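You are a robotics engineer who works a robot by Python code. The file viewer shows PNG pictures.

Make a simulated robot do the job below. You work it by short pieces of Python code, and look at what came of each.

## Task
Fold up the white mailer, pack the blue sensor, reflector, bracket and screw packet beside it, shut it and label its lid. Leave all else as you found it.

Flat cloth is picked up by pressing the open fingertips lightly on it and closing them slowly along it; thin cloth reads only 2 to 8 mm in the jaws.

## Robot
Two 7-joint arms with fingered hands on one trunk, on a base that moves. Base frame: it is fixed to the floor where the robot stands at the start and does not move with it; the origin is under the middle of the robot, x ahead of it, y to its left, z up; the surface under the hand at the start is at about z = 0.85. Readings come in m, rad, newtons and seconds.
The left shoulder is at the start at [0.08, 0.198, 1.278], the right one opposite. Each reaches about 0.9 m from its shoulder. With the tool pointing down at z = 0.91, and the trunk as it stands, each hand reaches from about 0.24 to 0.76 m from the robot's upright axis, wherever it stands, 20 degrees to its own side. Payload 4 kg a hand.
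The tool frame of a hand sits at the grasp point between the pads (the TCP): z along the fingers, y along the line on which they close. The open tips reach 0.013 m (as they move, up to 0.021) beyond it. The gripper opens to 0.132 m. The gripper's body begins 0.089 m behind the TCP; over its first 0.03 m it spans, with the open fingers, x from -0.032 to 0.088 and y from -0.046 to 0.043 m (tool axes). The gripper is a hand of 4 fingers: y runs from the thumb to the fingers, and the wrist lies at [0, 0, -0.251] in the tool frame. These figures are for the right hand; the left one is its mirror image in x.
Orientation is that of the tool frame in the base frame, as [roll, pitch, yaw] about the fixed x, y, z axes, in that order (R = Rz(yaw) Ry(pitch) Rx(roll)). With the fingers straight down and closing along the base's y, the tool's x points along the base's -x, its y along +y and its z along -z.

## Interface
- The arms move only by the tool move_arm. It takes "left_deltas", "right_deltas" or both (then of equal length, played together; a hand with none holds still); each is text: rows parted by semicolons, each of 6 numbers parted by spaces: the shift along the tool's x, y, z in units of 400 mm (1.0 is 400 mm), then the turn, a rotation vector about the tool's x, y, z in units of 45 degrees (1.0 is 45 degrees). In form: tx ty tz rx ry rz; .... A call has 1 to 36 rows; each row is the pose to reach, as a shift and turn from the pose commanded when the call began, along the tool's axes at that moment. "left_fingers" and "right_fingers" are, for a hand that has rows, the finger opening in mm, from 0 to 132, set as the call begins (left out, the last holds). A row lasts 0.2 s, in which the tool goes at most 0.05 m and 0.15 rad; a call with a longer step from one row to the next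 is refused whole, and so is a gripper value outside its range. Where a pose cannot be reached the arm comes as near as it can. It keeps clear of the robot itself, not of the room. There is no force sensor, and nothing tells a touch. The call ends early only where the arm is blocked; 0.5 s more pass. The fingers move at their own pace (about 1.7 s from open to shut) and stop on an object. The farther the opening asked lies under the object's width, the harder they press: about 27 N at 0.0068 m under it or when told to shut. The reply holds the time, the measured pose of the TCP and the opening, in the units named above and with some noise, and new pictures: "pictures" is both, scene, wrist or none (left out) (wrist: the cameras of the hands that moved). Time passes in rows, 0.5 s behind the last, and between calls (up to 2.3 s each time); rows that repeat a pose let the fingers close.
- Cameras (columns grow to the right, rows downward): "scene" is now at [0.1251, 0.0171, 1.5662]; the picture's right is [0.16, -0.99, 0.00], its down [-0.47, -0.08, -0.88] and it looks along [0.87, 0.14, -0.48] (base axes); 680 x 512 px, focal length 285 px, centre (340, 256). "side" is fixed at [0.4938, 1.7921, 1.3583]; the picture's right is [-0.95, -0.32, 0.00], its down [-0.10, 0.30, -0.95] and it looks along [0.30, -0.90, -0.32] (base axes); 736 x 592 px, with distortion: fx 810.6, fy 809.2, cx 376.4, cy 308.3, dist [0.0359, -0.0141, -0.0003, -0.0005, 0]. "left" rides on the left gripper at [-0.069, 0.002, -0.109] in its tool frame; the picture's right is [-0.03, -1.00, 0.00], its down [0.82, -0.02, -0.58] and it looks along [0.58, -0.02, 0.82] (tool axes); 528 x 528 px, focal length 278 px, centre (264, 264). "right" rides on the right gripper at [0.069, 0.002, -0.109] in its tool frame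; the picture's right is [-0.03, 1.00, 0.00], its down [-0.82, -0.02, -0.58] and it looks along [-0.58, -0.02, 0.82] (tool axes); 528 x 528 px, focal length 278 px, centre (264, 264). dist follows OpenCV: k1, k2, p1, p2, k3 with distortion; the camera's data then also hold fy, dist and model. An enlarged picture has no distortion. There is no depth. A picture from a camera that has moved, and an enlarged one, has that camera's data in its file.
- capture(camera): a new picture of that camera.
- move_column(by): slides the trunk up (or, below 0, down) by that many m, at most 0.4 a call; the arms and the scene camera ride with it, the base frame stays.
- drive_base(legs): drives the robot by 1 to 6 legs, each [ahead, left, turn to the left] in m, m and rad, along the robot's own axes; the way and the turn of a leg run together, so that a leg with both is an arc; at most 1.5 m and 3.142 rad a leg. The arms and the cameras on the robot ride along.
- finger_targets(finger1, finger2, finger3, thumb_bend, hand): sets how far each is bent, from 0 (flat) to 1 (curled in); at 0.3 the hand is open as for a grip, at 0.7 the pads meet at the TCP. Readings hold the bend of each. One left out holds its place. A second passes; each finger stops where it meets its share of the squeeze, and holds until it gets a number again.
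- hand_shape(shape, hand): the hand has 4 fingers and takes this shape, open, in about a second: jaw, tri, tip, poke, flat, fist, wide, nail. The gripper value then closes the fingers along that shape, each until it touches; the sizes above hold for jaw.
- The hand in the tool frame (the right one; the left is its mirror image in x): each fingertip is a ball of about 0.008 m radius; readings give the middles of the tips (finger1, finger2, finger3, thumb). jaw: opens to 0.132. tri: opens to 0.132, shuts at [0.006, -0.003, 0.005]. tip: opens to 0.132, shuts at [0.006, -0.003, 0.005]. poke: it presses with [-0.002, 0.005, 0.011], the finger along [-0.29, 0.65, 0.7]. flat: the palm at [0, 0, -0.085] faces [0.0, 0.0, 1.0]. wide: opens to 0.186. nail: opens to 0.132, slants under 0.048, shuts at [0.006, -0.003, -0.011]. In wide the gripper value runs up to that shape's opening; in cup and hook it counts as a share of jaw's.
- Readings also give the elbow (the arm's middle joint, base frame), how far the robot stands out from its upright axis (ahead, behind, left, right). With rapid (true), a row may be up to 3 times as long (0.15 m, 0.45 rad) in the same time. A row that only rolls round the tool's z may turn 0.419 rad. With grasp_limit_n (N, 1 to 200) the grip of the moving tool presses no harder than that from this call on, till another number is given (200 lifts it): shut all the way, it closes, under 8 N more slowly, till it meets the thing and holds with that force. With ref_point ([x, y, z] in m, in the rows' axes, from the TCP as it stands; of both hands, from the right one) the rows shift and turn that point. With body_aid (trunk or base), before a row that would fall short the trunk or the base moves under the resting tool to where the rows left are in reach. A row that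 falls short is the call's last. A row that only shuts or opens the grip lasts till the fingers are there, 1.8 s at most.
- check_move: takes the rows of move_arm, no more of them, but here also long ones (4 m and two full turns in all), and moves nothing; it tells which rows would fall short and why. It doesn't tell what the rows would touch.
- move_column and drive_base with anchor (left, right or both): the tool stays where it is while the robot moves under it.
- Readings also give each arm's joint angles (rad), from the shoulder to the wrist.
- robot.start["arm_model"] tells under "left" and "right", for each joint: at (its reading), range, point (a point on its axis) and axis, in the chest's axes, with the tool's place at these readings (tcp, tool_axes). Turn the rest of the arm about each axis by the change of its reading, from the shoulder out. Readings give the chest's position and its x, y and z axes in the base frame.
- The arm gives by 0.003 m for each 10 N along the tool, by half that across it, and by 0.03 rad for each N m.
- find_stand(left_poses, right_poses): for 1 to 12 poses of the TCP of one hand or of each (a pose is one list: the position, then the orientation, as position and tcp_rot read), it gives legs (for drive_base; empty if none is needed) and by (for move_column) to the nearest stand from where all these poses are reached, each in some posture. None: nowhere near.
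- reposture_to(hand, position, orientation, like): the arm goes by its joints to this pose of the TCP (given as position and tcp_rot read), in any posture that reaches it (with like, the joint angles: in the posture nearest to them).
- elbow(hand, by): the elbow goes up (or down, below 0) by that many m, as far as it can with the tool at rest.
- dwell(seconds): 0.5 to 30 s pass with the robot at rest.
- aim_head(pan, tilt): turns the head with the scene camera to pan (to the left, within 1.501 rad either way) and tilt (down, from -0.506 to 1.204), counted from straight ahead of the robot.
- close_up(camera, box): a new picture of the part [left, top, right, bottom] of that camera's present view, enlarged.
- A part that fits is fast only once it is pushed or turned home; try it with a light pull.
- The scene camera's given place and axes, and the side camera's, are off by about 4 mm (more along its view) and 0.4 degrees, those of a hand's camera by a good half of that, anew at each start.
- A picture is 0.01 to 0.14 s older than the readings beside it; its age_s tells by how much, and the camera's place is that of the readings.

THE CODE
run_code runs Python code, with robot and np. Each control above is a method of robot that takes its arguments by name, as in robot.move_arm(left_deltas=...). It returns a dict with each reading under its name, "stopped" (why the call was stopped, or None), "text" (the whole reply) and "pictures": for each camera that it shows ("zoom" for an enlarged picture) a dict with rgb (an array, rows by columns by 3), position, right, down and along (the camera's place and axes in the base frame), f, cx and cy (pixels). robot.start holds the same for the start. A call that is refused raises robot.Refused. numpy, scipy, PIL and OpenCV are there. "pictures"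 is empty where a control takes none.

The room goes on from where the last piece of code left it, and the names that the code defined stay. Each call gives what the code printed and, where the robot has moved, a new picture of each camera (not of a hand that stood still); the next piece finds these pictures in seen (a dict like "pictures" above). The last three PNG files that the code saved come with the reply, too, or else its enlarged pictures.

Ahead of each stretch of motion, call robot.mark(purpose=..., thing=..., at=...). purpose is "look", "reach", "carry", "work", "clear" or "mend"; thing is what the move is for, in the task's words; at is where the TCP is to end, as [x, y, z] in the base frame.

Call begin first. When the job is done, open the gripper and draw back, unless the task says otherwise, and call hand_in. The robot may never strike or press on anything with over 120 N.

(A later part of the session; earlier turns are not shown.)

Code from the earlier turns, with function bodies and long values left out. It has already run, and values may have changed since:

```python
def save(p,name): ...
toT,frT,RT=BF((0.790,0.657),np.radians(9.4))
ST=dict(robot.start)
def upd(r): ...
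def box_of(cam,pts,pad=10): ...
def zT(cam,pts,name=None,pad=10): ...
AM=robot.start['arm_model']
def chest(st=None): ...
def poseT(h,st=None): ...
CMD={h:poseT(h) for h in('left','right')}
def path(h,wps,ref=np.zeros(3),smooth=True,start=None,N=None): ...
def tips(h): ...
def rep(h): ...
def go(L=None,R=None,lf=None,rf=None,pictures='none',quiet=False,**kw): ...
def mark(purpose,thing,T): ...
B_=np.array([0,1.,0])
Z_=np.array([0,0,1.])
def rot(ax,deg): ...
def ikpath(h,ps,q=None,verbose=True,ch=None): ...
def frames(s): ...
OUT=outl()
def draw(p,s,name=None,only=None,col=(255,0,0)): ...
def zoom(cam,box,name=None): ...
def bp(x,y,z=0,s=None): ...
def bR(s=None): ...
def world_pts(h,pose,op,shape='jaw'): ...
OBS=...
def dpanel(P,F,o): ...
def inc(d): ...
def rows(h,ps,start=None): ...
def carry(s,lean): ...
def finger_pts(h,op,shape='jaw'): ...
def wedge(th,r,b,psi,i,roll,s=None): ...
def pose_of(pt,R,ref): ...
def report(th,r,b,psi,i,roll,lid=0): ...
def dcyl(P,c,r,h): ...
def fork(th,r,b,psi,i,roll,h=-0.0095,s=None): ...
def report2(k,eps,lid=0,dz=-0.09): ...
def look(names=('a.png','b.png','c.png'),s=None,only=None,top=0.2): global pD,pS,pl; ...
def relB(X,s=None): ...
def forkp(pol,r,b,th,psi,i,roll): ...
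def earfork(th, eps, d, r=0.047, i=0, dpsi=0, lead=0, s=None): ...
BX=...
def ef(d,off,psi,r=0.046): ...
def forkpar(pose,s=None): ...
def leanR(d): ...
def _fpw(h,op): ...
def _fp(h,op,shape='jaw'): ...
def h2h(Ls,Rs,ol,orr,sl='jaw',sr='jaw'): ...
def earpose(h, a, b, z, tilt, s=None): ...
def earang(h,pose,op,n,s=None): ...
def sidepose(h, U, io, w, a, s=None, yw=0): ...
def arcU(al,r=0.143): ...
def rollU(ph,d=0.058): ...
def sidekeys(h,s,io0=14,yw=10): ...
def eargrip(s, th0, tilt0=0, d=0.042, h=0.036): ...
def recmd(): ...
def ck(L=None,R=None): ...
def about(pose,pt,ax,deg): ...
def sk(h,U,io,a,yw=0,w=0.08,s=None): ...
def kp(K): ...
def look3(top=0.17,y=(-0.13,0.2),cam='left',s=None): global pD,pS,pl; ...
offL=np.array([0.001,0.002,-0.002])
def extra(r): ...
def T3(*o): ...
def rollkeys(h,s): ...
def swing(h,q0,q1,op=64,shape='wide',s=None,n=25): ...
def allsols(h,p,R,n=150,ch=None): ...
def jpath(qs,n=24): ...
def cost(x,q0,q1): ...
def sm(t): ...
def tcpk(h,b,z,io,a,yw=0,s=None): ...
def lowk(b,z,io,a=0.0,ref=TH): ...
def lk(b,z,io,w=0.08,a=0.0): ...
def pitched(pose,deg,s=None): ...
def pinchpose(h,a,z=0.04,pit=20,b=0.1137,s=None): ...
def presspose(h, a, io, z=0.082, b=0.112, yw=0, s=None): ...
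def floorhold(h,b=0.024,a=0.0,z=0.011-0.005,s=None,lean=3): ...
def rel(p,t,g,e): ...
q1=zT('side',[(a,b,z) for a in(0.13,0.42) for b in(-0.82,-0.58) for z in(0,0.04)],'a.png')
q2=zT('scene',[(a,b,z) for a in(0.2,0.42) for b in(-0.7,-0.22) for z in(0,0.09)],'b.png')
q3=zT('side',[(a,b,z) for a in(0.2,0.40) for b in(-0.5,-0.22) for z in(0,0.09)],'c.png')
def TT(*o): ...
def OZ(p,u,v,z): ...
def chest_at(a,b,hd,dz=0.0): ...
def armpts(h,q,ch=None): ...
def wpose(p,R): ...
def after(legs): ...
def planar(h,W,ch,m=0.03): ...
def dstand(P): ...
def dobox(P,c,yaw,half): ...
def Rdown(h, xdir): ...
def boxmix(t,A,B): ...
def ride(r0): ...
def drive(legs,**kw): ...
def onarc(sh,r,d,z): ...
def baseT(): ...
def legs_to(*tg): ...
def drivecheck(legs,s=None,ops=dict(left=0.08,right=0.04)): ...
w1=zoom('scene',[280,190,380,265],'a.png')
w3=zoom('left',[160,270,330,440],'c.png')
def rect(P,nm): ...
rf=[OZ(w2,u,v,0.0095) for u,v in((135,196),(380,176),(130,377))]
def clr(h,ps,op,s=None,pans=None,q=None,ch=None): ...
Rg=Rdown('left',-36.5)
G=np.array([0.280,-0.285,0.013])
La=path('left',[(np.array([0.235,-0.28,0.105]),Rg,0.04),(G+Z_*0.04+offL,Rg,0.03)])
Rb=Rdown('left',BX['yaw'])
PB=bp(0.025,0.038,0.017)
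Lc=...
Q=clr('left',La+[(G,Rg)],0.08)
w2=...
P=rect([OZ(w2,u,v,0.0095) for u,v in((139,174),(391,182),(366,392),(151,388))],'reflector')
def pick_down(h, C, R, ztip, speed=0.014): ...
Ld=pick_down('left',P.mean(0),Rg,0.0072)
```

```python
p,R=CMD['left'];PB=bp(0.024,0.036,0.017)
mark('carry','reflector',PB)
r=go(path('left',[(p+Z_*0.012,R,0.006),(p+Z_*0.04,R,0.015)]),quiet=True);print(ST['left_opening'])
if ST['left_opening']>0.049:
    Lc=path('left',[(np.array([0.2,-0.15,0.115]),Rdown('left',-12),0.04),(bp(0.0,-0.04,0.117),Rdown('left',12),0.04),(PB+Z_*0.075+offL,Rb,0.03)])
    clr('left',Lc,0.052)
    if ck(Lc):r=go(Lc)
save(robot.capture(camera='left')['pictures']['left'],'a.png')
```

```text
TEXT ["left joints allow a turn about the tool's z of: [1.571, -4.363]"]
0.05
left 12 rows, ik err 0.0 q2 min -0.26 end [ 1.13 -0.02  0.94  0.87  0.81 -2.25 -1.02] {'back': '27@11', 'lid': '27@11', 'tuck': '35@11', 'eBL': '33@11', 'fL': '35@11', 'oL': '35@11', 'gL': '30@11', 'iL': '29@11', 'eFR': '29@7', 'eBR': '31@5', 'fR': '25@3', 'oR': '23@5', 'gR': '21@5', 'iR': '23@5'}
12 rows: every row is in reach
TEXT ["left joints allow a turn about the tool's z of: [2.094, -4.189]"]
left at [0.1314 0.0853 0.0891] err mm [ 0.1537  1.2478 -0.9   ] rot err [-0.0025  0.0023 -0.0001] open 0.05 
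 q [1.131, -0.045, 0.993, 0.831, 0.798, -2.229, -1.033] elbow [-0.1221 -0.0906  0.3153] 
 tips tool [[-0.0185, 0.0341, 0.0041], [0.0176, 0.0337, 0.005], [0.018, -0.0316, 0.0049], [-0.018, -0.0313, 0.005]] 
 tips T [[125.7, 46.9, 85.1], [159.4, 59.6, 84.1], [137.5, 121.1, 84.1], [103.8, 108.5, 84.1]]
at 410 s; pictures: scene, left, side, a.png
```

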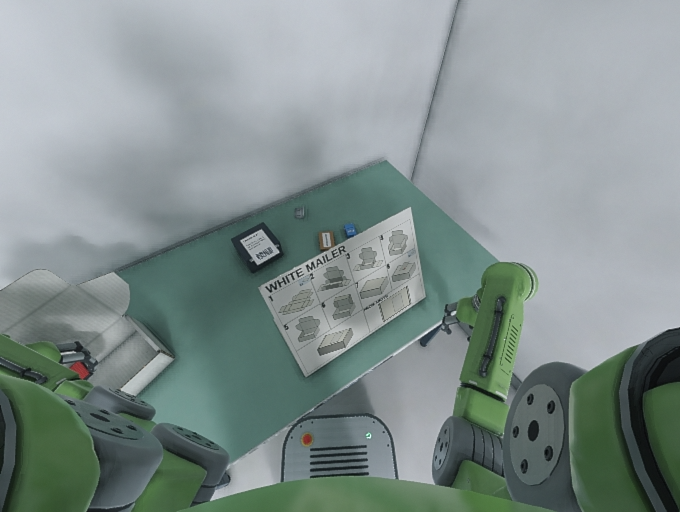

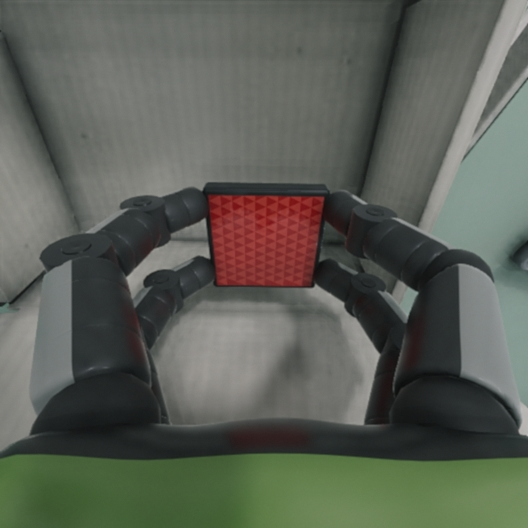

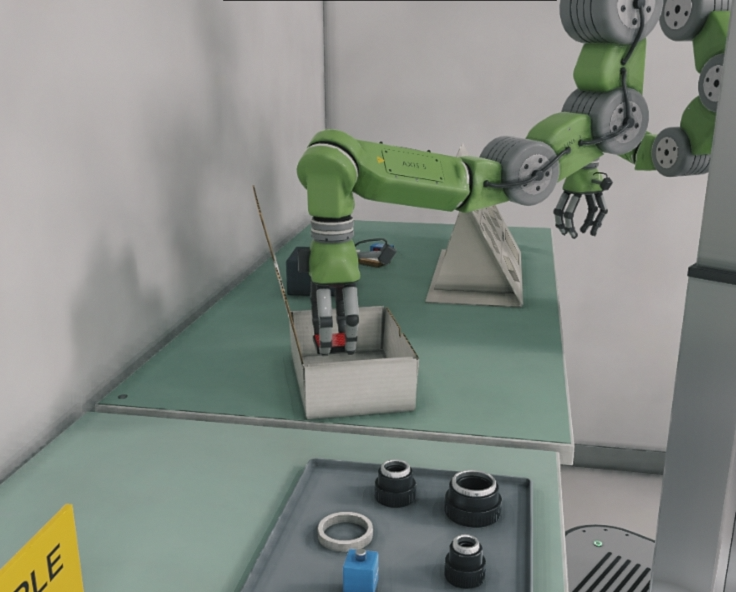

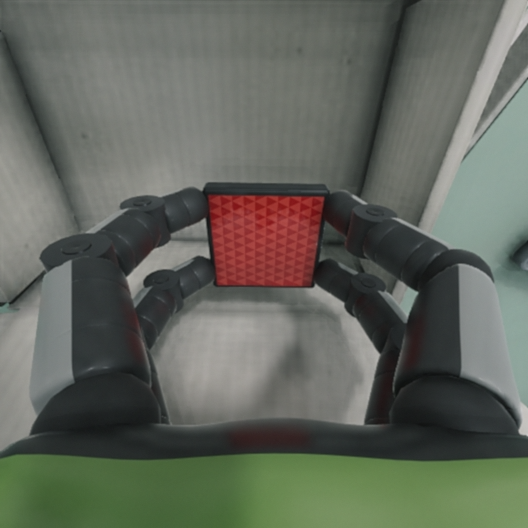

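```python
pl=robot.capture(camera='left')['pictures']['left'];draw(pl,BX,'a.png',only=['base','iL','gL','iR','back'])
zoom('left',[350,20,440,110],'b.png');zoom('left',[0,40,120,160],'c.png')
```

```text
at 410 s; pictures: a.png, b.png, c.png
```

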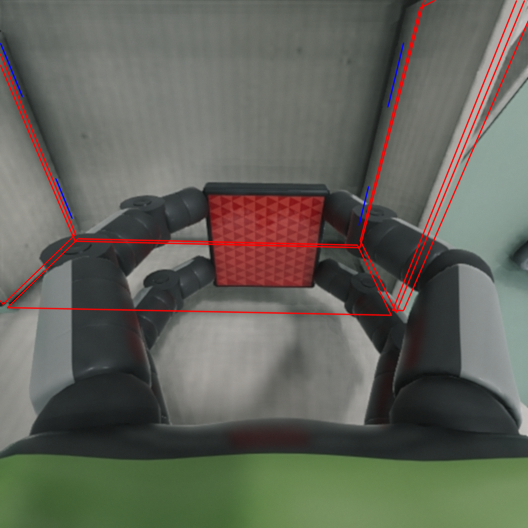

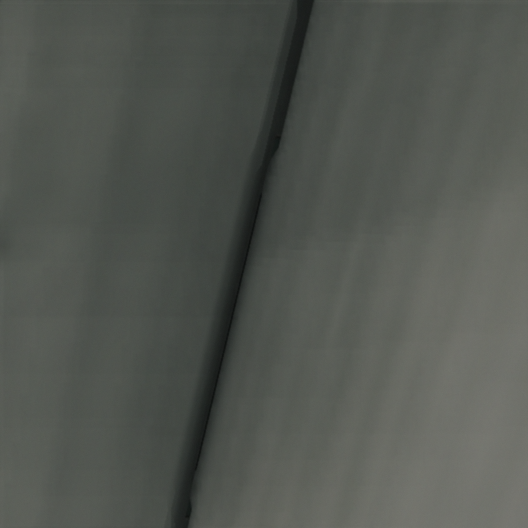

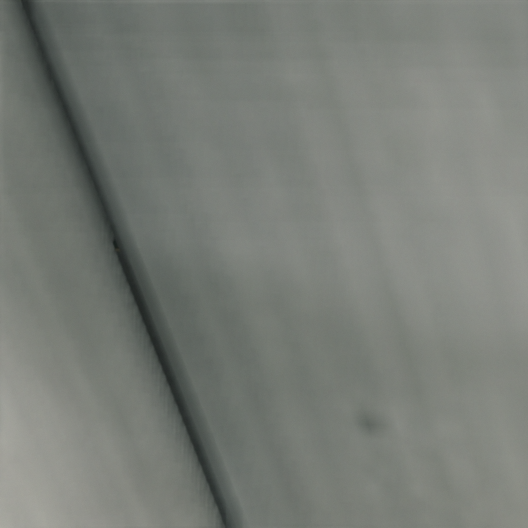

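```python
d=bR()@B_*(-0.004);BX['a']+=d[0];BX['b']+=d[1]
Ld=pick_down('left',bp(0.024,0.035),Rb,0.003+0.0085)
r=go(Ld,quiet=True);print(tips('left').round(4))
p,R=CMD['left'];mark('clear','reflector',p+Z_*0.09)
r=go([(p,R)]*2+path('left',[(p+Z_*0.02,R,0.012),(p+Z_*0.095,R,0.03)]),lf=64)
pl=robot.capture(camera='left')['pictures']['left'];draw(pl,BX,'a.png',only=['base','iL','gL','iR','back'])
yb=zT('side',[bp(x,0.115,z) for x in(-0.09,-0.05) for z in(0.07,0.09)],'b.png');save(pl,'c.png')
```

```text
TEXT ["left joints allow a turn about the tool's z of: [1.92, -4.189]"]
[[0.1249 0.0371 0.0148]
 [0.1587 0.0498 0.0138]
 [0.1368 0.1113 0.0138]
 [0.1031 0.0987 0.0138]]
TEXT ["left joints allow a turn about the tool's z of: [2.269, -4.189]"]
left at [0.132  0.0761 0.1135] err mm [ 0.1992 -0.0281  1.1   ] rot err [-0.0022  0.0013 -0.0001] open 0.0637 
 q [1.114, -0.087, 1.093, 0.82, 0.846, -2.307, -0.965] elbow [-0.1235 -0.0915  0.3253] 
 tips tool [[-0.0178, 0.0415, 0.0048], [0.0183, 0.0409, 0.0055], [0.018, -0.0397, 0.0045], [-0.0176, -0.0398, 0.0052]] 
 tips T [[129.5, 31.0, 108.8], [163.2, 43.9, 108.0], [135.3, 119.5, 108.9], [101.8, 107.4, 108.3]]
at 414 s; pictures: scene, left, side, a.png, b.png, c.png
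```

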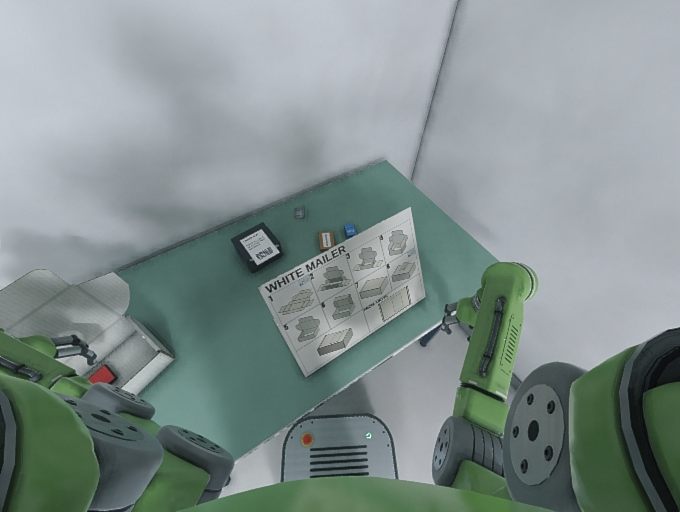

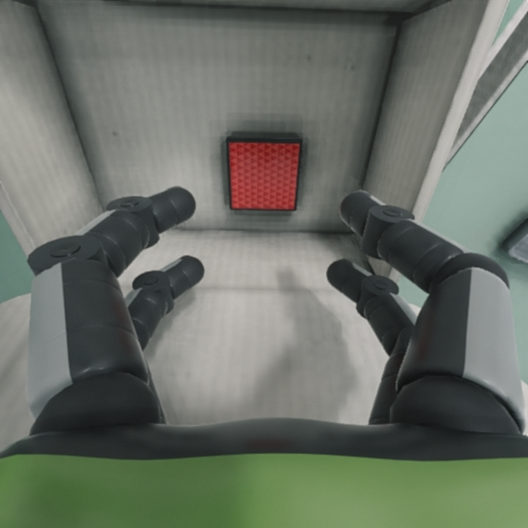

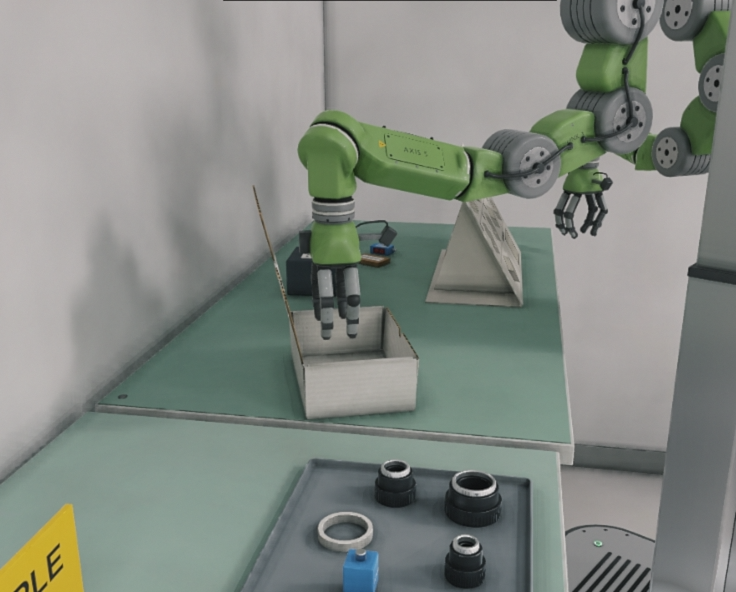

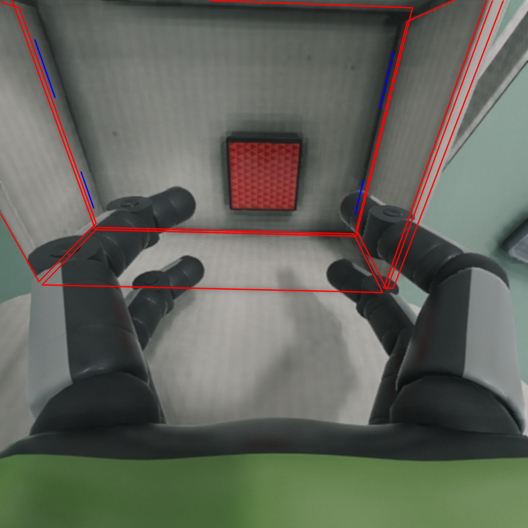

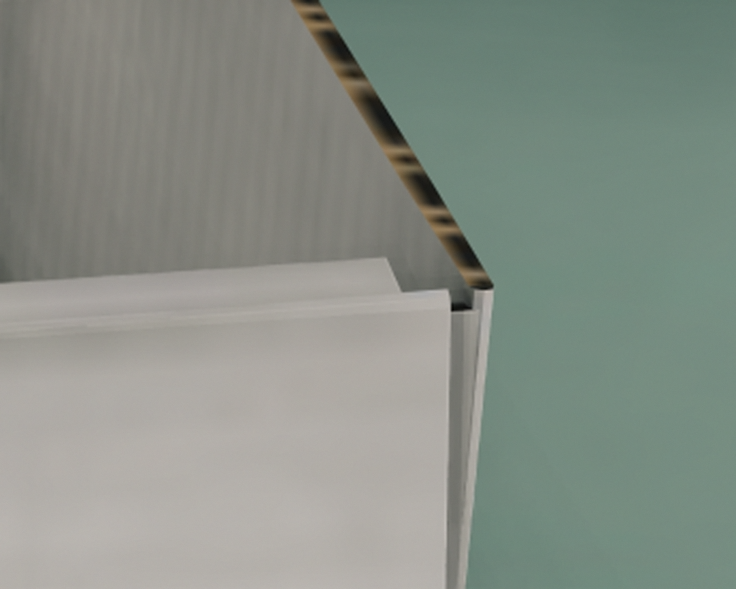

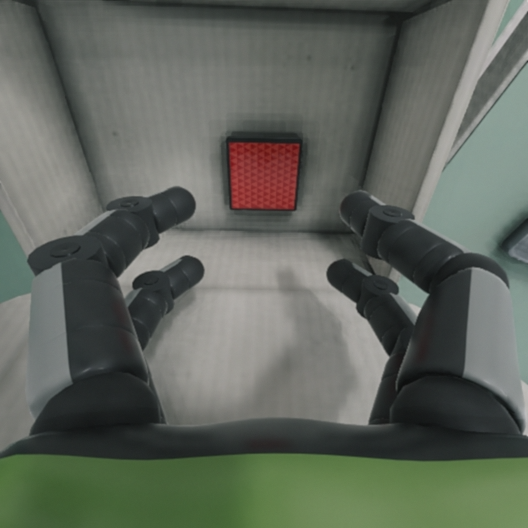

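```python
zl=zoom('left',[380,0,528,148],'a.png');zl2=zoom('left',[350,150,470,270],'b.png')
```

```text
at 414 s; pictures: a.png, b.png
```

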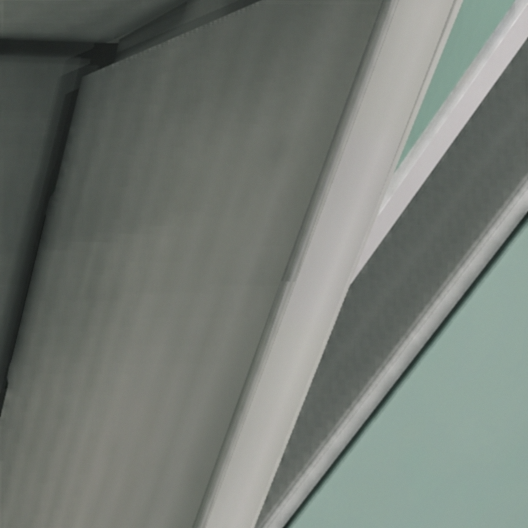

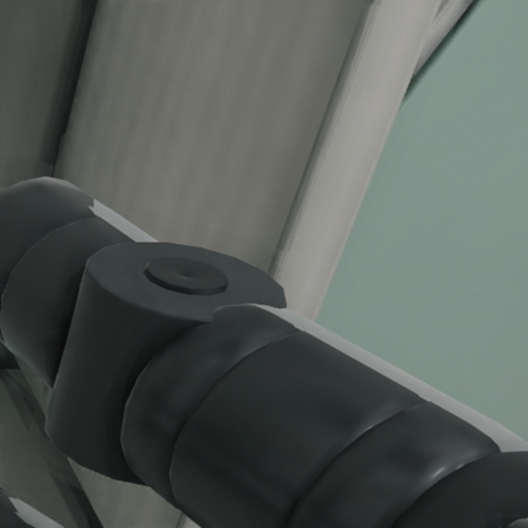

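```python
E=[relB(OZ(p,u,v,z)) for p,u,v,z in((zl,384,3,0.0805),(zl,195,525,0.0805),(zl2,272,275,0.0805),(zl,461,3,0.0815),(zl,257,525,0.0815),(zl2,316,315,0.0815),(zl,84,75,0.004),(zl2,56,170,0.004))];print(np.round(E,4))
bi=np.mean([e[1] for e in E[:3]]);print(bi)
tgt=bp(0.0,bi+0.0015-0.0055,0.082+0.008)-Rb@[0,0,0.005]
p,R=CMD['left']
Lp=path('left',[(tgt+Z_*0.014,Rb,0.013)]);Lp+=[Lp[-1]]*max(0,6-len(Lp))
clr('left',Lp+[(tgt,Rb)],0.0)
if ck(Lp):
    mark('work','white mailer: press the left tabs home',tgt)
    r=go(Lp,lf=0,grasp_limit_n=200);print(relB(tips('left')))
```

```text
[[-0.068   0.1149  0.0805]
 [-0.0159  0.1147  0.0805]
 [ 0.0184  0.115   0.0805]
 [-0.0681  0.1224  0.0815]
 [-0.0163  0.1225  0.0815]
 [ 0.0233  0.1219  0.0815]
 [-0.0703  0.1136  0.004 ]
 [ 0.0326  0.113   0.004 ]]
0.11487525972802516
left 8 rows, ik err 0.0002 q2 min -0.07 end [ 1.29 -0.04  0.99  0.84  0.81 -2.25 -1.17] {'lid': '37@0', 'eFL': '12@7', 'eBL': '12@7', 'oL': '2@7', 'gL': '0@7', 'iL': '2@7'}
7 rows: every row is in reach
TEXT ["left joints allow a turn about the tool's z of: [2.094, -4.363]"]
left at [0.0834 0.1432 0.1118] err mm [-0.0382  2.7702  2.8   ] rot err [-0.0041  0.0007 -0.0001] open 0.0178 
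 q [1.297, -0.059, 1.058, 0.827, 0.848, -2.307, -1.148] elbow [-0.1381 -0.0688  0.3221] 
 tips tool [[-0.0189, 0.0188, 0.0048], [0.0179, 0.019, 0.0043], [0.0176, -0.019, 0.0058], [-0.0182, -0.0135, 0.0046]] 
 tips T [[72.1, 119.1, 107.1], [106.7, 131.4, 107.5], [93.4, 167.0, 105.9], [61.7, 149.6, 107.2]]
[[-0.018   0.0947  0.1071]
 [ 0.0188  0.0945  0.1075]
 [ 0.0185  0.1325  0.1059]
 [-0.0173  0.127   0.1072]]
at 416 s; pictures: scene, left, side
```

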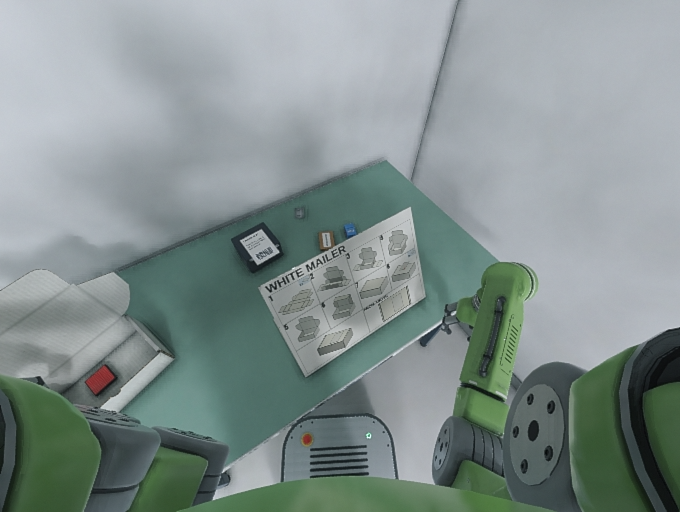

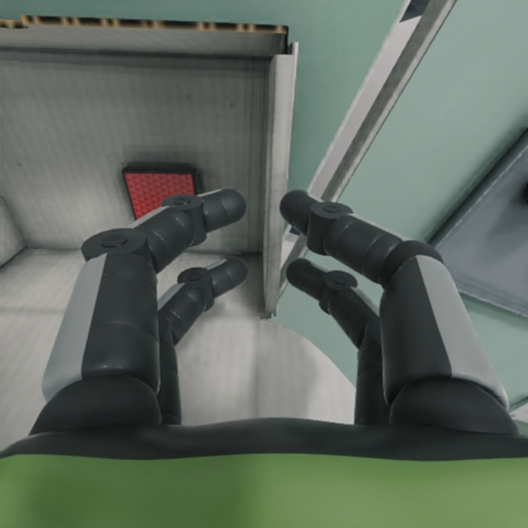

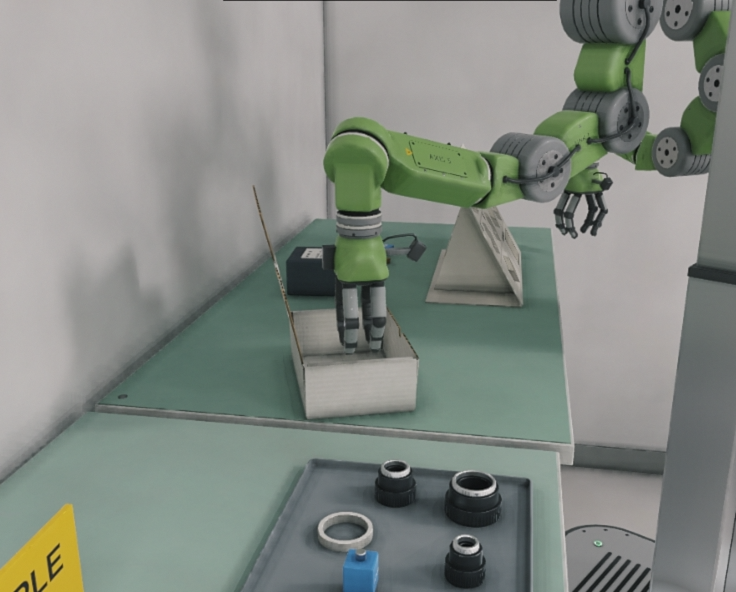

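```python
zl=zoom('left',[220,30,340,150],'a.png');pl=seen['left']
E=[relB(OZ(pl,u,v,0.082)) for u,v in((273.5,58),(261,316),(298,45),(274,316))];print(np.round(E,4))
bi=(E[0][1]+E[1][1])/2;p,R=CMD['left'];err=poseT('left')[0]-p
tgt=bp(0.0,bi+0.0018-0.0045,0.082+0.008)-Rb@[0,0,0.005]-err;print(relB(tgt),relB(p))
Lp=[(np.r_[tgt[:2],p[2]],Rb)]*3;Lp+=path('left',[(tgt+Z_*0.001,Rb,0.007),(tgt-Z_*0.0145,Rb,0.004)],start=Lp[-1])
r=go(Lp);print(relB(tips('left')))
yc=zT('side',[bp(x,0.115,z) for x in(-0.09,-0.05) for z in(0.07,0.09)],'b.png');zoom('left',[220,30,340,150],'c.png')
```

```text
[[-0.072   0.1161  0.082 ]
 [ 0.0744  0.1138  0.082 ]
 [-0.0764  0.1256  0.082 ]
 [ 0.0741  0.123   0.082 ]]
[-0.0009  0.1097  0.0922] [-0.      0.1109  0.109 ]
TEXT ["left joints allow a turn about the tool's z of: [1.92, -4.363]"]
left at [0.0835 0.1397 0.0918] err mm [ 0.5365  0.7594 14.1   ] rot err [ 0.01   -0.0112  0.0009] open 0.0001 
 q [1.29, -0.056, 0.99, 0.848, 0.785, -2.215, -1.201] elbow [-0.1379 -0.072   0.3115] 
 tips tool [[-0.0177, 0.0065, 0.0054], [0.0178, 0.0041, 0.004], [0.018, -0.0051, 0.0022], [-0.0183, -0.002, 0.0041]] 
 tips T [[69.2, 127.6, 86.1], [101.7, 142.0, 88.0], [98.7, 150.7, 89.9], [65.7, 135.4, 87.5]]
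[[-0.0178  0.1037  0.0861]
 [ 0.0177  0.1061  0.088 ]
 [ 0.0179  0.1153  0.0899]
 [-0.0184  0.1122  0.0875]]
at 419 s; pictures: scene, left, side, a.png, b.png, c.png
```

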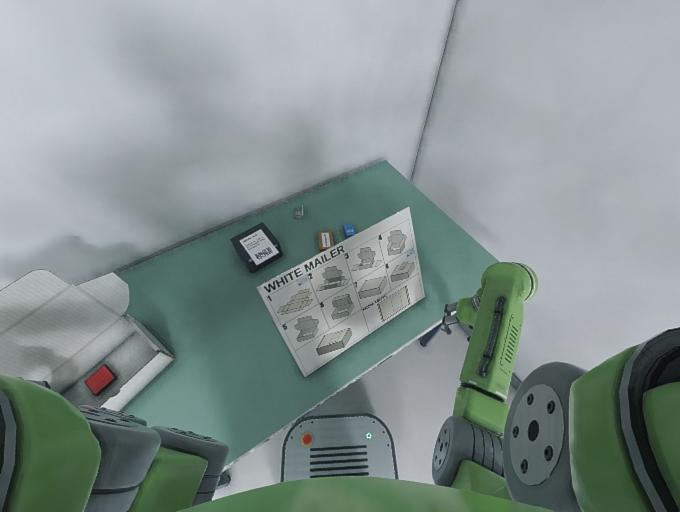

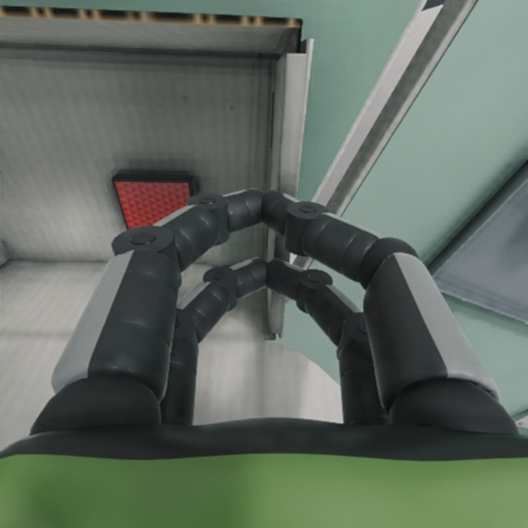

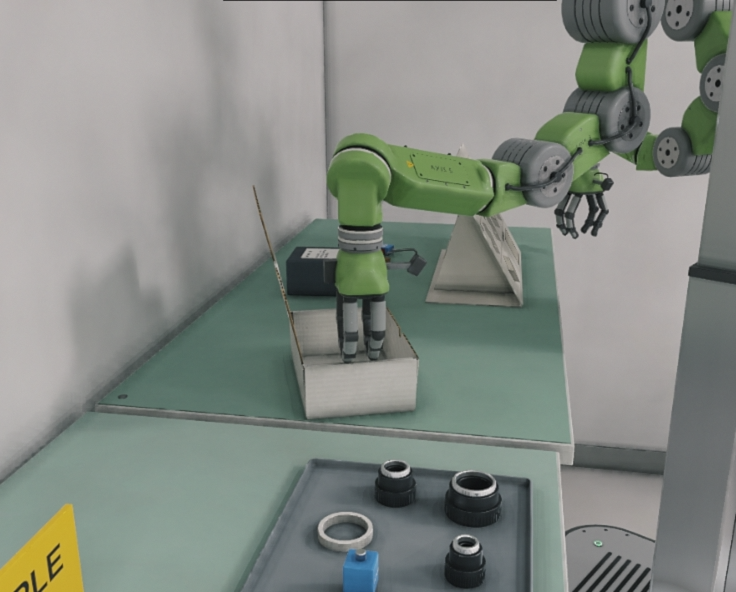

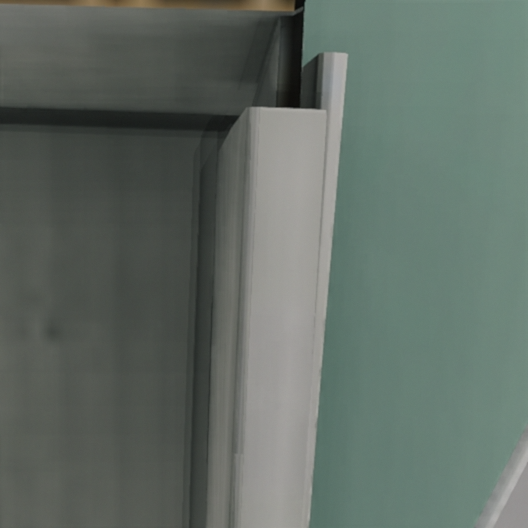

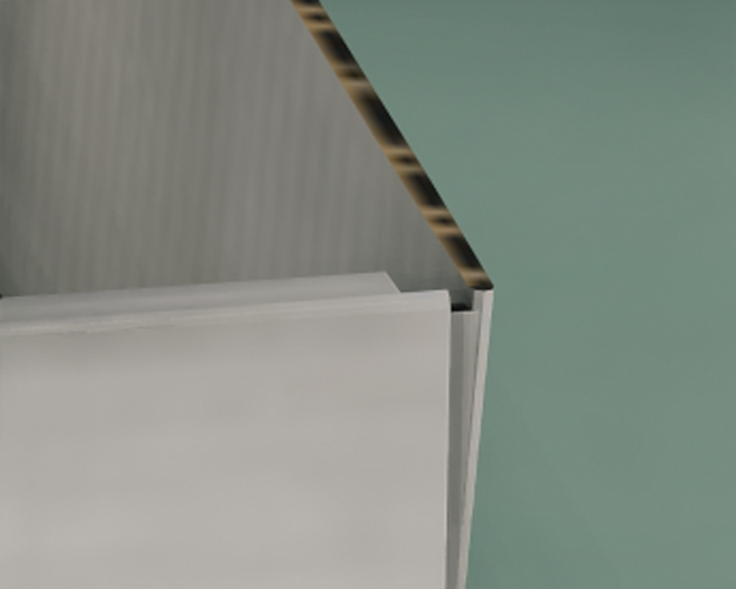

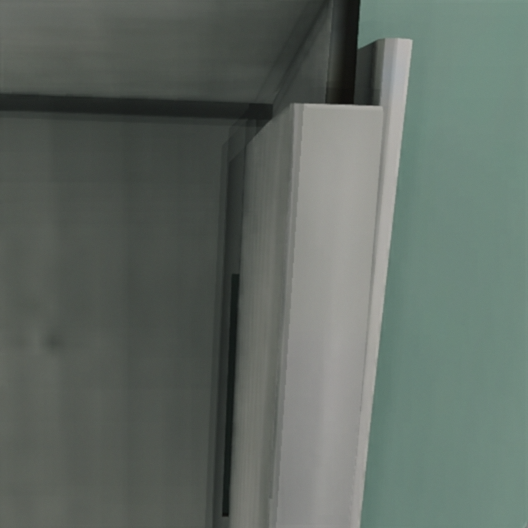

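```python
d=bR()@B_*(0.002);BX['a']+=d[0];BX['b']+=d[1]
def Rt(xdir,tilt):
    # left hand down, x along xdir; tilt>0: wrist beyond the tips (hand points back to the robot)
    R=Rdown('left',xdir);return rot(R[:,1],-tilt)@R if (rot(R[:,1],-tilt)@R)[:,2]@R[:,0]*tilt<=0 else rot(R[:,1],tilt)@R
print(Rt(0,15)[:,2],Rt(0,-15)[:,2])
def worst(h,pose,ch):
    W=pose[0]-0.251*pose[1][:,2];Qs,D=planar(h,W,ch)
    if not len(Qs):return '--(%.3f)'%D
    cl=[(OBS['stand'](armpts(h,q,ch)[0])-armpts(h,q,ch)[1]).min() for q in Qs[::3]];return '%d..%d(%.3f)'%(min(cl)*1000,max(cl)*1000,D)
for ra,rb in((-0.295,-0.40),(-0.295,-0.385),(-0.28,-0.39),(-0.28,-0.375),(-0.31,-0.42)):
    ch=chest_at(ra,rb,-30,0.028);print(ra,rb,toT(ch[1]@np.array(AM['left']['point'][1])+ch[0]).round(3))
    print('  packet',[worst('left',(np.array([0.197,-0.6425,0.013]),Rt(-25.5,t)),ch) for t in(0,8,12,16)])
    print('  sensor',[worst('left',(np.array([0.185,-0.732,0.018]),Rt(-23,t)),ch) for t in(-8,-4,0,5)])
    print('  bracket',[worst('left',(np.array([0.368,-0.626,0.014]),Rt(-28,t)),ch) for t in(-20,-15,-10,0)])
```

```text
[-0.2588  0.     -0.9659] [ 0.2588 -0.     -0.9659]
-0.295 -0.4 [-0.131 -0.269  0.579]
  packet ['-23..33(0.588)', '-2..62(0.617)', '28..77(0.632)', '--(0.648)']
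  sensor ['-14..28(0.616)', '11..41(0.628)', '36..82(0.640)', '--(0.657)']
  bracket ['12..75(0.622)', '56..148(0.637)', '--(0.653)', '--(0.689)']
-0.295 -0.385 [-0.131 -0.254  0.579]
  packet ['-29..38(0.598)', '10..68(0.627)', '53..103(0.642)', '--(0.658)']
  sensor ['4..33(0.627)', '27..78(0.639)', '--(0.651)', '--(0.668)']
  bracket ['31..83(0.630)', '81..127(0.645)', '--(0.661)', '--(0.697)']
-0.28 -0.39 [-0.116 -0.259  0.579]
  packet ['-23..37(0.586)', '11..61(0.615)', '32..81(0.630)', '74..104(0.646)']
  sensor ['2..32(0.617)', '14..45(0.628)', '40..85(0.640)', '--(0.657)']
  bracket ['11..78(0.618)', '49..99(0.632)', '--(0.648)', '--(0.684)']
-0.28 -0.375 [-0.116 -0.244  0.579]
  packet ['-16..42(0.596)', '13..72(0.625)', '45..109(0.640)', '--(0.655)']
  sensor ['4..40(0.628)', '31..81(0.639)', '--(0.652)', '--(0.668)']
  bracket ['24..86(0.626)', '67..145(0.640)', '--(0.656)', '--(0.692)']
-0.31 -0.42 [-0.146 -0.289  0.579]
  packet ['-37..27(0.584)', '-12..53(0.614)', '19..68(0.629)', '67..98(0.645)']
  sensor ['-22..20(0.609)', '-6..33(0.621)', '18..50(0.634)', '--(0.651)']
  bracket ['19..72(0.623)', '51..144(0.637)', '--(0.653)', '--(0.690)']
at 419 s; pictures: none, as the robot has not moved
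```

```python
p,R=CMD['left']
Ll=path('left',[(p+Z_*0.04,R,0.012),(bp(-0.01,-0.06,0.15),Rdown('left',8),0.045),(np.array([0.2,-0.19,0.20]),Rt(-12,-8),0.045)])
clr('left',Ll,0.07)
if ck(Ll):
    mark('reach','screw packet',(0.197,-0.6425,0.012))
    r=go(Ll,lf=72,grasp_limit_n=15)
yd=zoom('side',[int(v) for v in box_of('side',[bp(x,0.113,z) for x in(-0.09,-0.05) for z in(0.07,0.09)],10)],'b.png')
legs=legs_to((-0.285,-0.395,-30));print(legs);drivecheck(legs,ops=dict(left=0.072,right=0.04))
```

```text
left 12 rows, ik err 0.0002 q2 min -0.34 end [ 0.51 -0.25  1.37  0.91  0.95 -2.42 -0.83] {'eFL': '29@0', 'eBL': '29@0', 'oL': '20@0', 'gL': '21@0', 'iL': '26@0'}
12 rows: every row is in reach
TEXT ["left joints allow a turn about the tool's z of: [2.443, -3.84]"]
left at [ 0.2008 -0.1851  0.2005] err mm [0.7682 4.9242 0.5   ] rot err [-0.001   0.0029  0.0012] open 0.0716 
 q [0.518, -0.295, 1.428, 0.881, 0.942, -2.398, -0.85] elbow [-0.1261 -0.1764  0.351 ] 
 tips tool [[-0.0184, 0.0437, 0.0045], [0.018, 0.0435, 0.0058], [0.0178, -0.0433, 0.0047], [-0.0185, -0.0439, 0.0052]] 
 tips T [[174.5, -224.2, 193.6], [210.0, -231.5, 197.3], [227.6, -146.5, 198.2], [192.6, -138.5, 192.8]]
[[0.15101774437173057, -0.016215020897171098, 0.0004621740891681547]]
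{('left', 'stand'): '51@20', ('left', 'box'): '59@2', ('right', 'table'): '55@17', ('right', 'stand'): '29@20'} [ -0.285  -0.395 -30.   ]
at 423 s; pictures: scene, left, side, b.png
```

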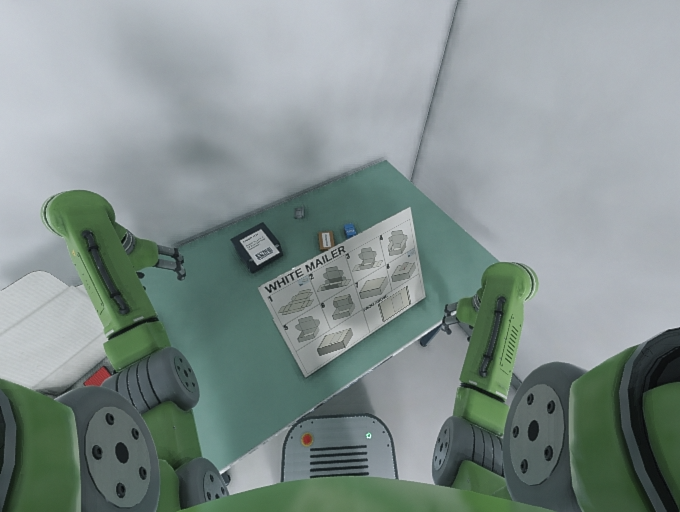

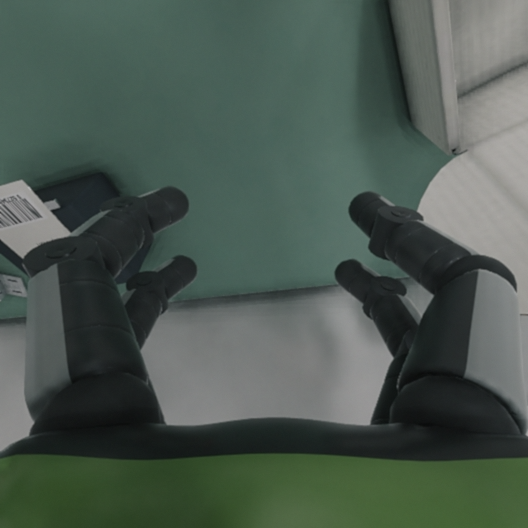

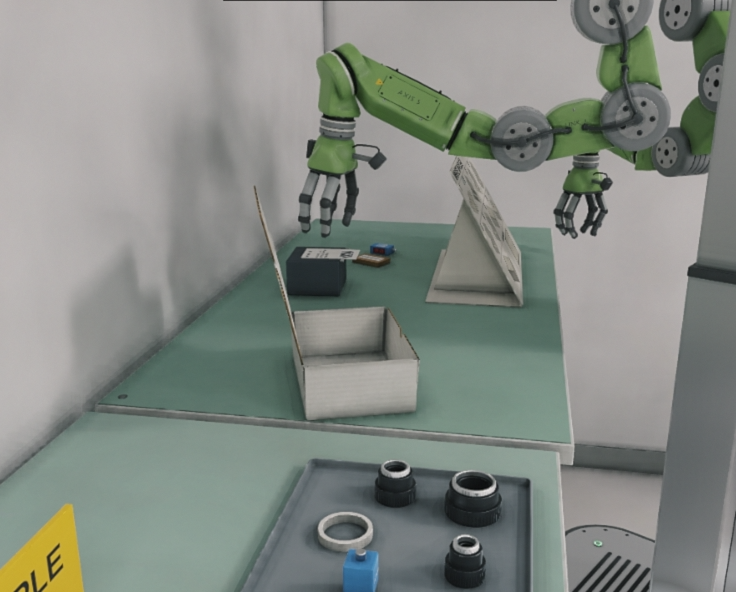

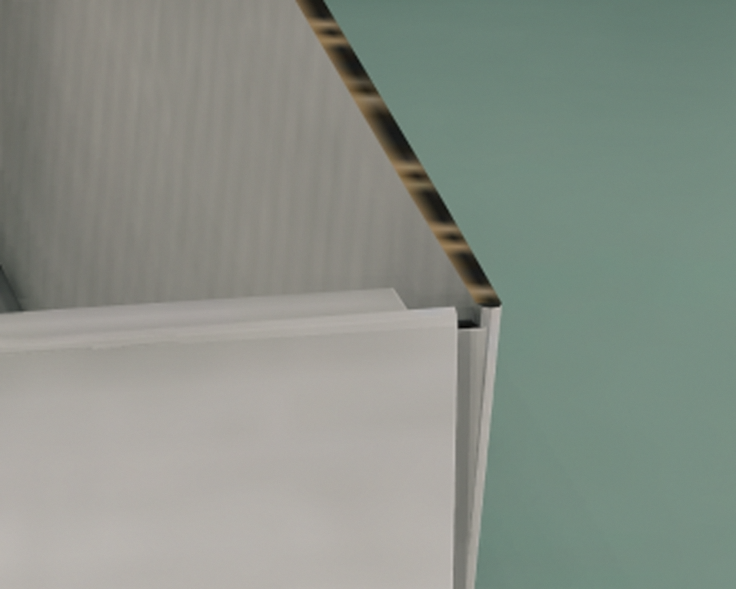

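```python
import inspect
r=robot.capture(camera='scene');from PIL import Image
Image.fromarray(r['pictures']['scene']['rgb']).save('a.png')
r=robot.capture(camera='side');Image.fromarray(r['pictures']['side']['rgb']).save('b.png')
print(baseT(),ST['trunk travel left (down, up)'],BX)
rep('left');rep('right')
drivecheck(legs_to((-0.285,-0.395,-30)))
```

```text
[ -0.4077  -0.3054 -30.0265] [-0.81, 0.03] {'a': np.float64(0.12068404028665133), 'b': np.float64(0.038120614758428185), 'yaw': 20, 'front': 86.0568053001003, 'back': 88.05497873581358, 'lid': -10.712504679162846, 'tuck': 0, 'eFL': 90, 'eFR': 90, 'eBL': 90, 'eBR': 90, 'fL': 0, 'fR': 0, 'oL': 86.75332367594507, 'oR': 88, 'gL': 93, 'gR': 92, 'iL': 90, 'iR': 90, 'roll': 0, 'pitch': 0, 'z': 0.0015}
left at [ 0.2008 -0.1851  0.2005] err mm [0.7682 4.9242 0.5   ] rot err [-0.001   0.0029  0.0012] open 0.0716 
 q [0.518, -0.295, 1.428, 0.881, 0.942, -2.398, -0.85] elbow [-0.1261 -0.1764  0.351 ] 
 tips tool [[-0.0184, 0.0437, 0.0045], [0.018, 0.0435, 0.0058], [0.0178, -0.0433, 0.0047], [-0.0185, -0.0439, 0.0052]] 
 tips T [[174.5, -224.2, 193.6], [210.0, -231.5, 197.3], [227.6, -146.5, 198.2], [192.6, -138.5, 192.8]]
right at [-0.2787 -0.7734  0.0693] err mm [-2.8242 -1.5354  3.5965] rot err [-0.0014  0.0002  0.001 ] open 0.04 
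 q [0.487, -0.735, 1.199, 1.316, 0.801, -2.22, -0.836] elbow [-0.4457 -0.5109  0.2922] 
 tips tool [[0.018, 0.0277, 0.0049], [-0.0182, 0.0279, 0.0059], [-0.0178, -0.0279, 0.0047], [0.0183, -0.0286, 0.005]] 
 tips T [[-266.4, -742.7, 64.5], [-245.3, -772.1, 63.8], [-291.1, -804.0, 64.5], [-312.5, -775.0, 63.9]]
{('left', 'stand'): '51@20', ('left', 'box'): '56@2', ('right', 'table'): '55@17', ('right', 'stand'): '29@20'} [ -0.285  -0.395 -30.   ]
at 423 s; pictures: a.png, b.png
```

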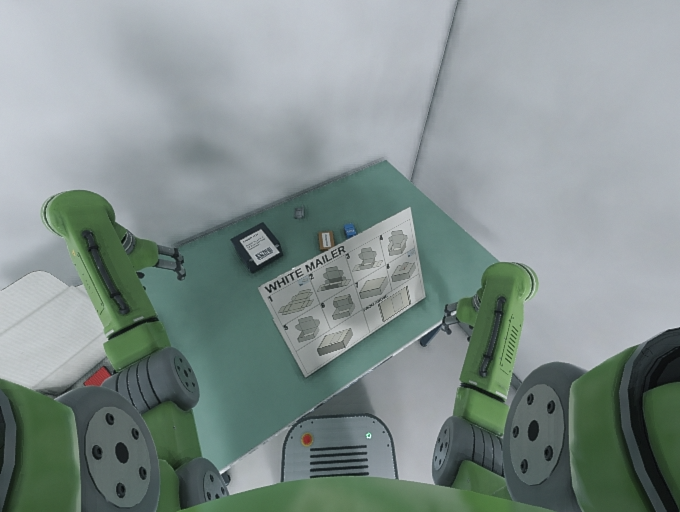

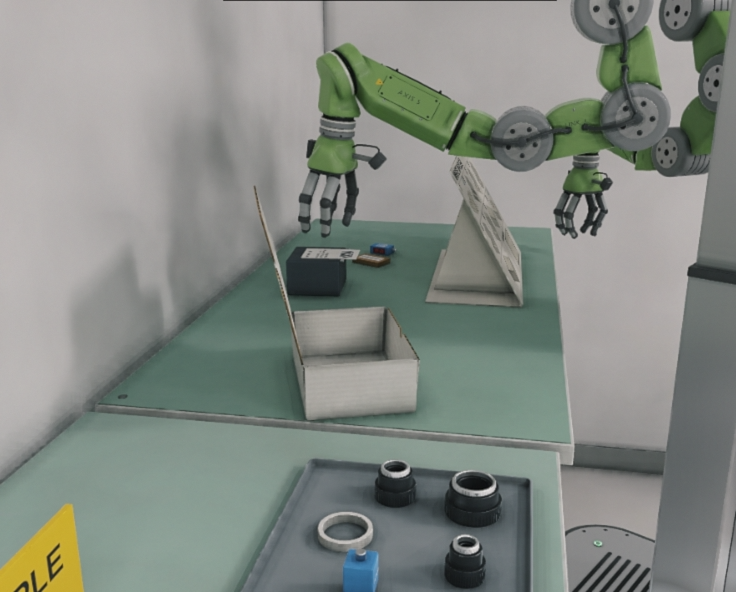

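```python
p=zoom('scene',[250,200,435,385],'a.png')
p=zoom('scene',[220,190,380,290],'b.png')
```

```text
at 423 s; pictures: a.png, b.png
```

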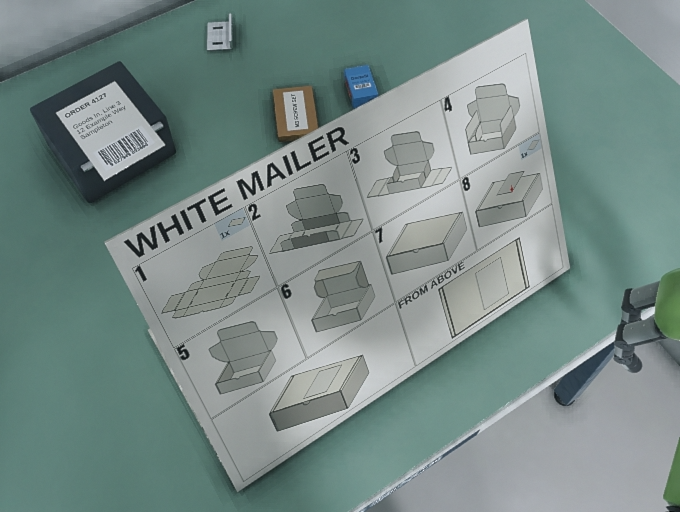

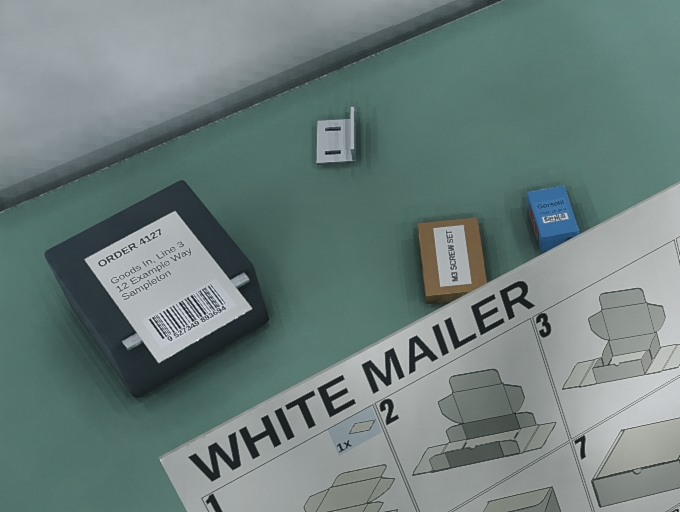

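```python
mark('reach','screw packet',[0.197,-0.6425,0.01])
r0={h:poseT(h) for h in CMD}
r=upd(robot.move_column(by=0.028));ride(r0);print(r['stopped'],ST['trunk travel left (down, up)'])
drivecheck(legs_to((-0.285,-0.395,-30)))
r=drive(legs_to((-0.285,-0.395,-30)))
recmd();rep('left');rep('right')
```

```text
None [-0.838, 0.002]
{('right', 'stand'): '38@20'} [ -0.285  -0.395 -30.   ]
stopped None base T [-0.2933 -0.3903] heading -29.74 trunk [-0.837, 0.003]
left at [ 0.3234 -0.2729  0.2264] err mm [-1.5 -1.5  2. ] rot err [0. 0. 0.] open 0.0716 
 q [0.515, -0.295, 1.436, 0.874, 0.941, -2.396, -0.848] elbow [-0.0067 -0.2618  0.3777] 
 tips tool [[-0.0184, 0.0437, 0.0045], [0.018, 0.0435, 0.0058], [0.0178, -0.0433, 0.0047], [-0.0185, -0.0439, 0.0052]] 
 tips T [[297.3, -312.1, 219.6], [332.8, -319.3, 223.2], [350.0, -234.2, 224.0], [315.0, -226.4, 218.6]]
right at [-0.1536 -0.8599  0.0964] err mm [-1.5 -1.5  2. ] rot err [0. 0. 0.] open 0.04 
 q [0.485, -0.738, 1.21, 1.312, 0.801, -2.222, -0.833] elbow [-0.3238 -0.6     0.3168] 
 tips tool [[0.018, 0.0277, 0.0049], [-0.0182, 0.0279, 0.0059], [-0.0178, -0.0279, 0.0047], [0.0183, -0.0286, 0.005]] 
 tips T [[-141.5, -829.1, 91.7], [-120.3, -858.4, 90.8], [-165.9, -890.5, 91.5], [-187.5, -861.6, 91.1]]
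at 426 s; pictures: scene, right, left, side
```

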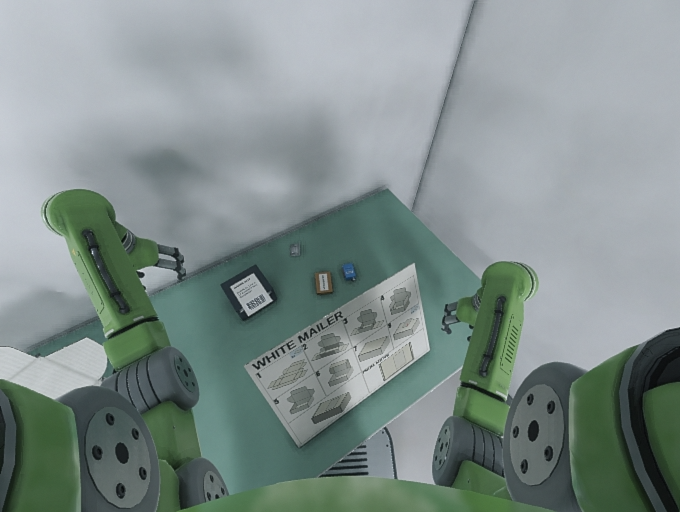

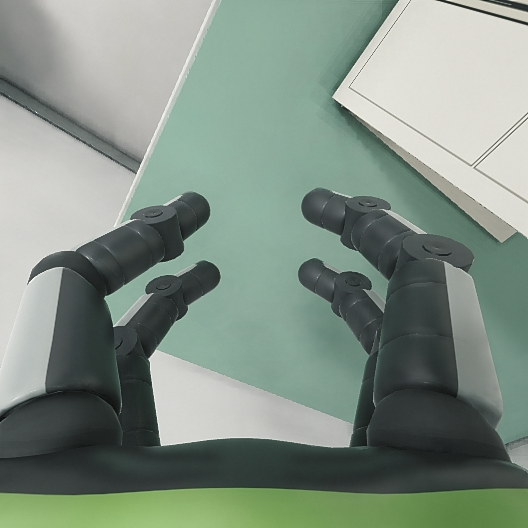

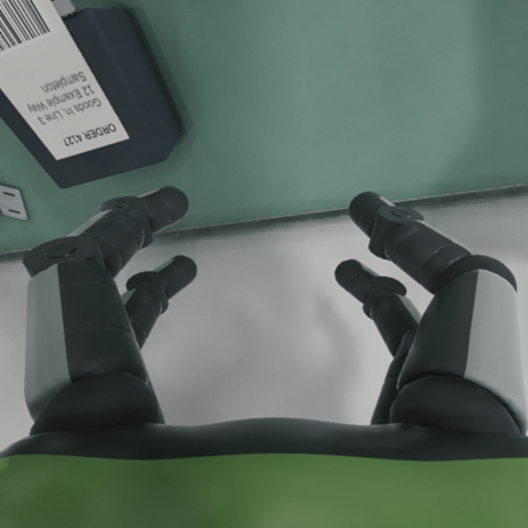

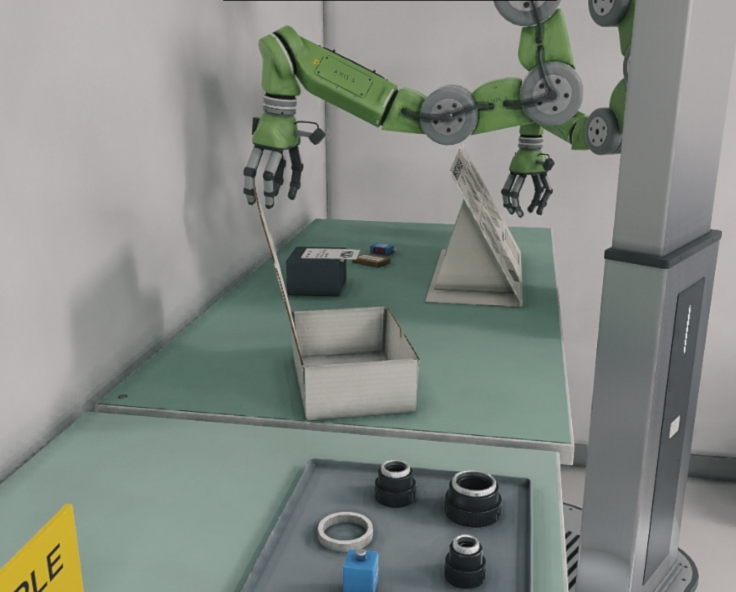

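```python
pP=zoom('scene',[280,232,372,301],'a.png')
ch=chest()
print(ch[0])
for nm,C,xd,tl in[('packet',(0.197,-0.6425),-25.5,12),('packet',(0.197,-0.6425),-25.5,6),('packet',(0.197,-0.6425),-25.5,0),('sensor',(0.185,-0.732),-23,0),('sensor',(0.185,-0.732),-23,-4),('bracket',(0.362,-0.641),-28,-14),('bracket',(0.362,-0.641),-28,-17)]:
    R=Rt(xd,tl)
    print(nm,tl,[worst('left',(np.array([C[0],C[1],z]),R),ch) for z in(0.012,0.06,0.12,0.2)])
```

```text
[0.5714 0.2199 1.4274]
packet 12 ['28..77(0.631)', '13..83(0.608)', '6..94(0.584)', '23..106(0.560)']
packet 6 ['-10..54(0.609)', '-18..67(0.585)', '-1..88(0.560)', '9..112(0.535)']
packet 0 ['-24..33(0.587)', '-25..51(0.563)', '-27..76(0.537)', '-9..114(0.512)']
sensor 0 ['42..74(0.643)', '18..66(0.621)', '16..90(0.597)', '36..110(0.575)']
sensor -4 ['11..41(0.630)', '4..54(0.608)', '2..80(0.584)', '28..109(0.561)']
bracket -14 ['69..136(0.642)', '51..103(0.619)', '33..106(0.595)', '49..105(0.571)']
bracket -17 ['43..94(0.633)', '21..89(0.609)', '20..101(0.585)', '44..105(0.560)']
at 426 s; pictures: a.png
```

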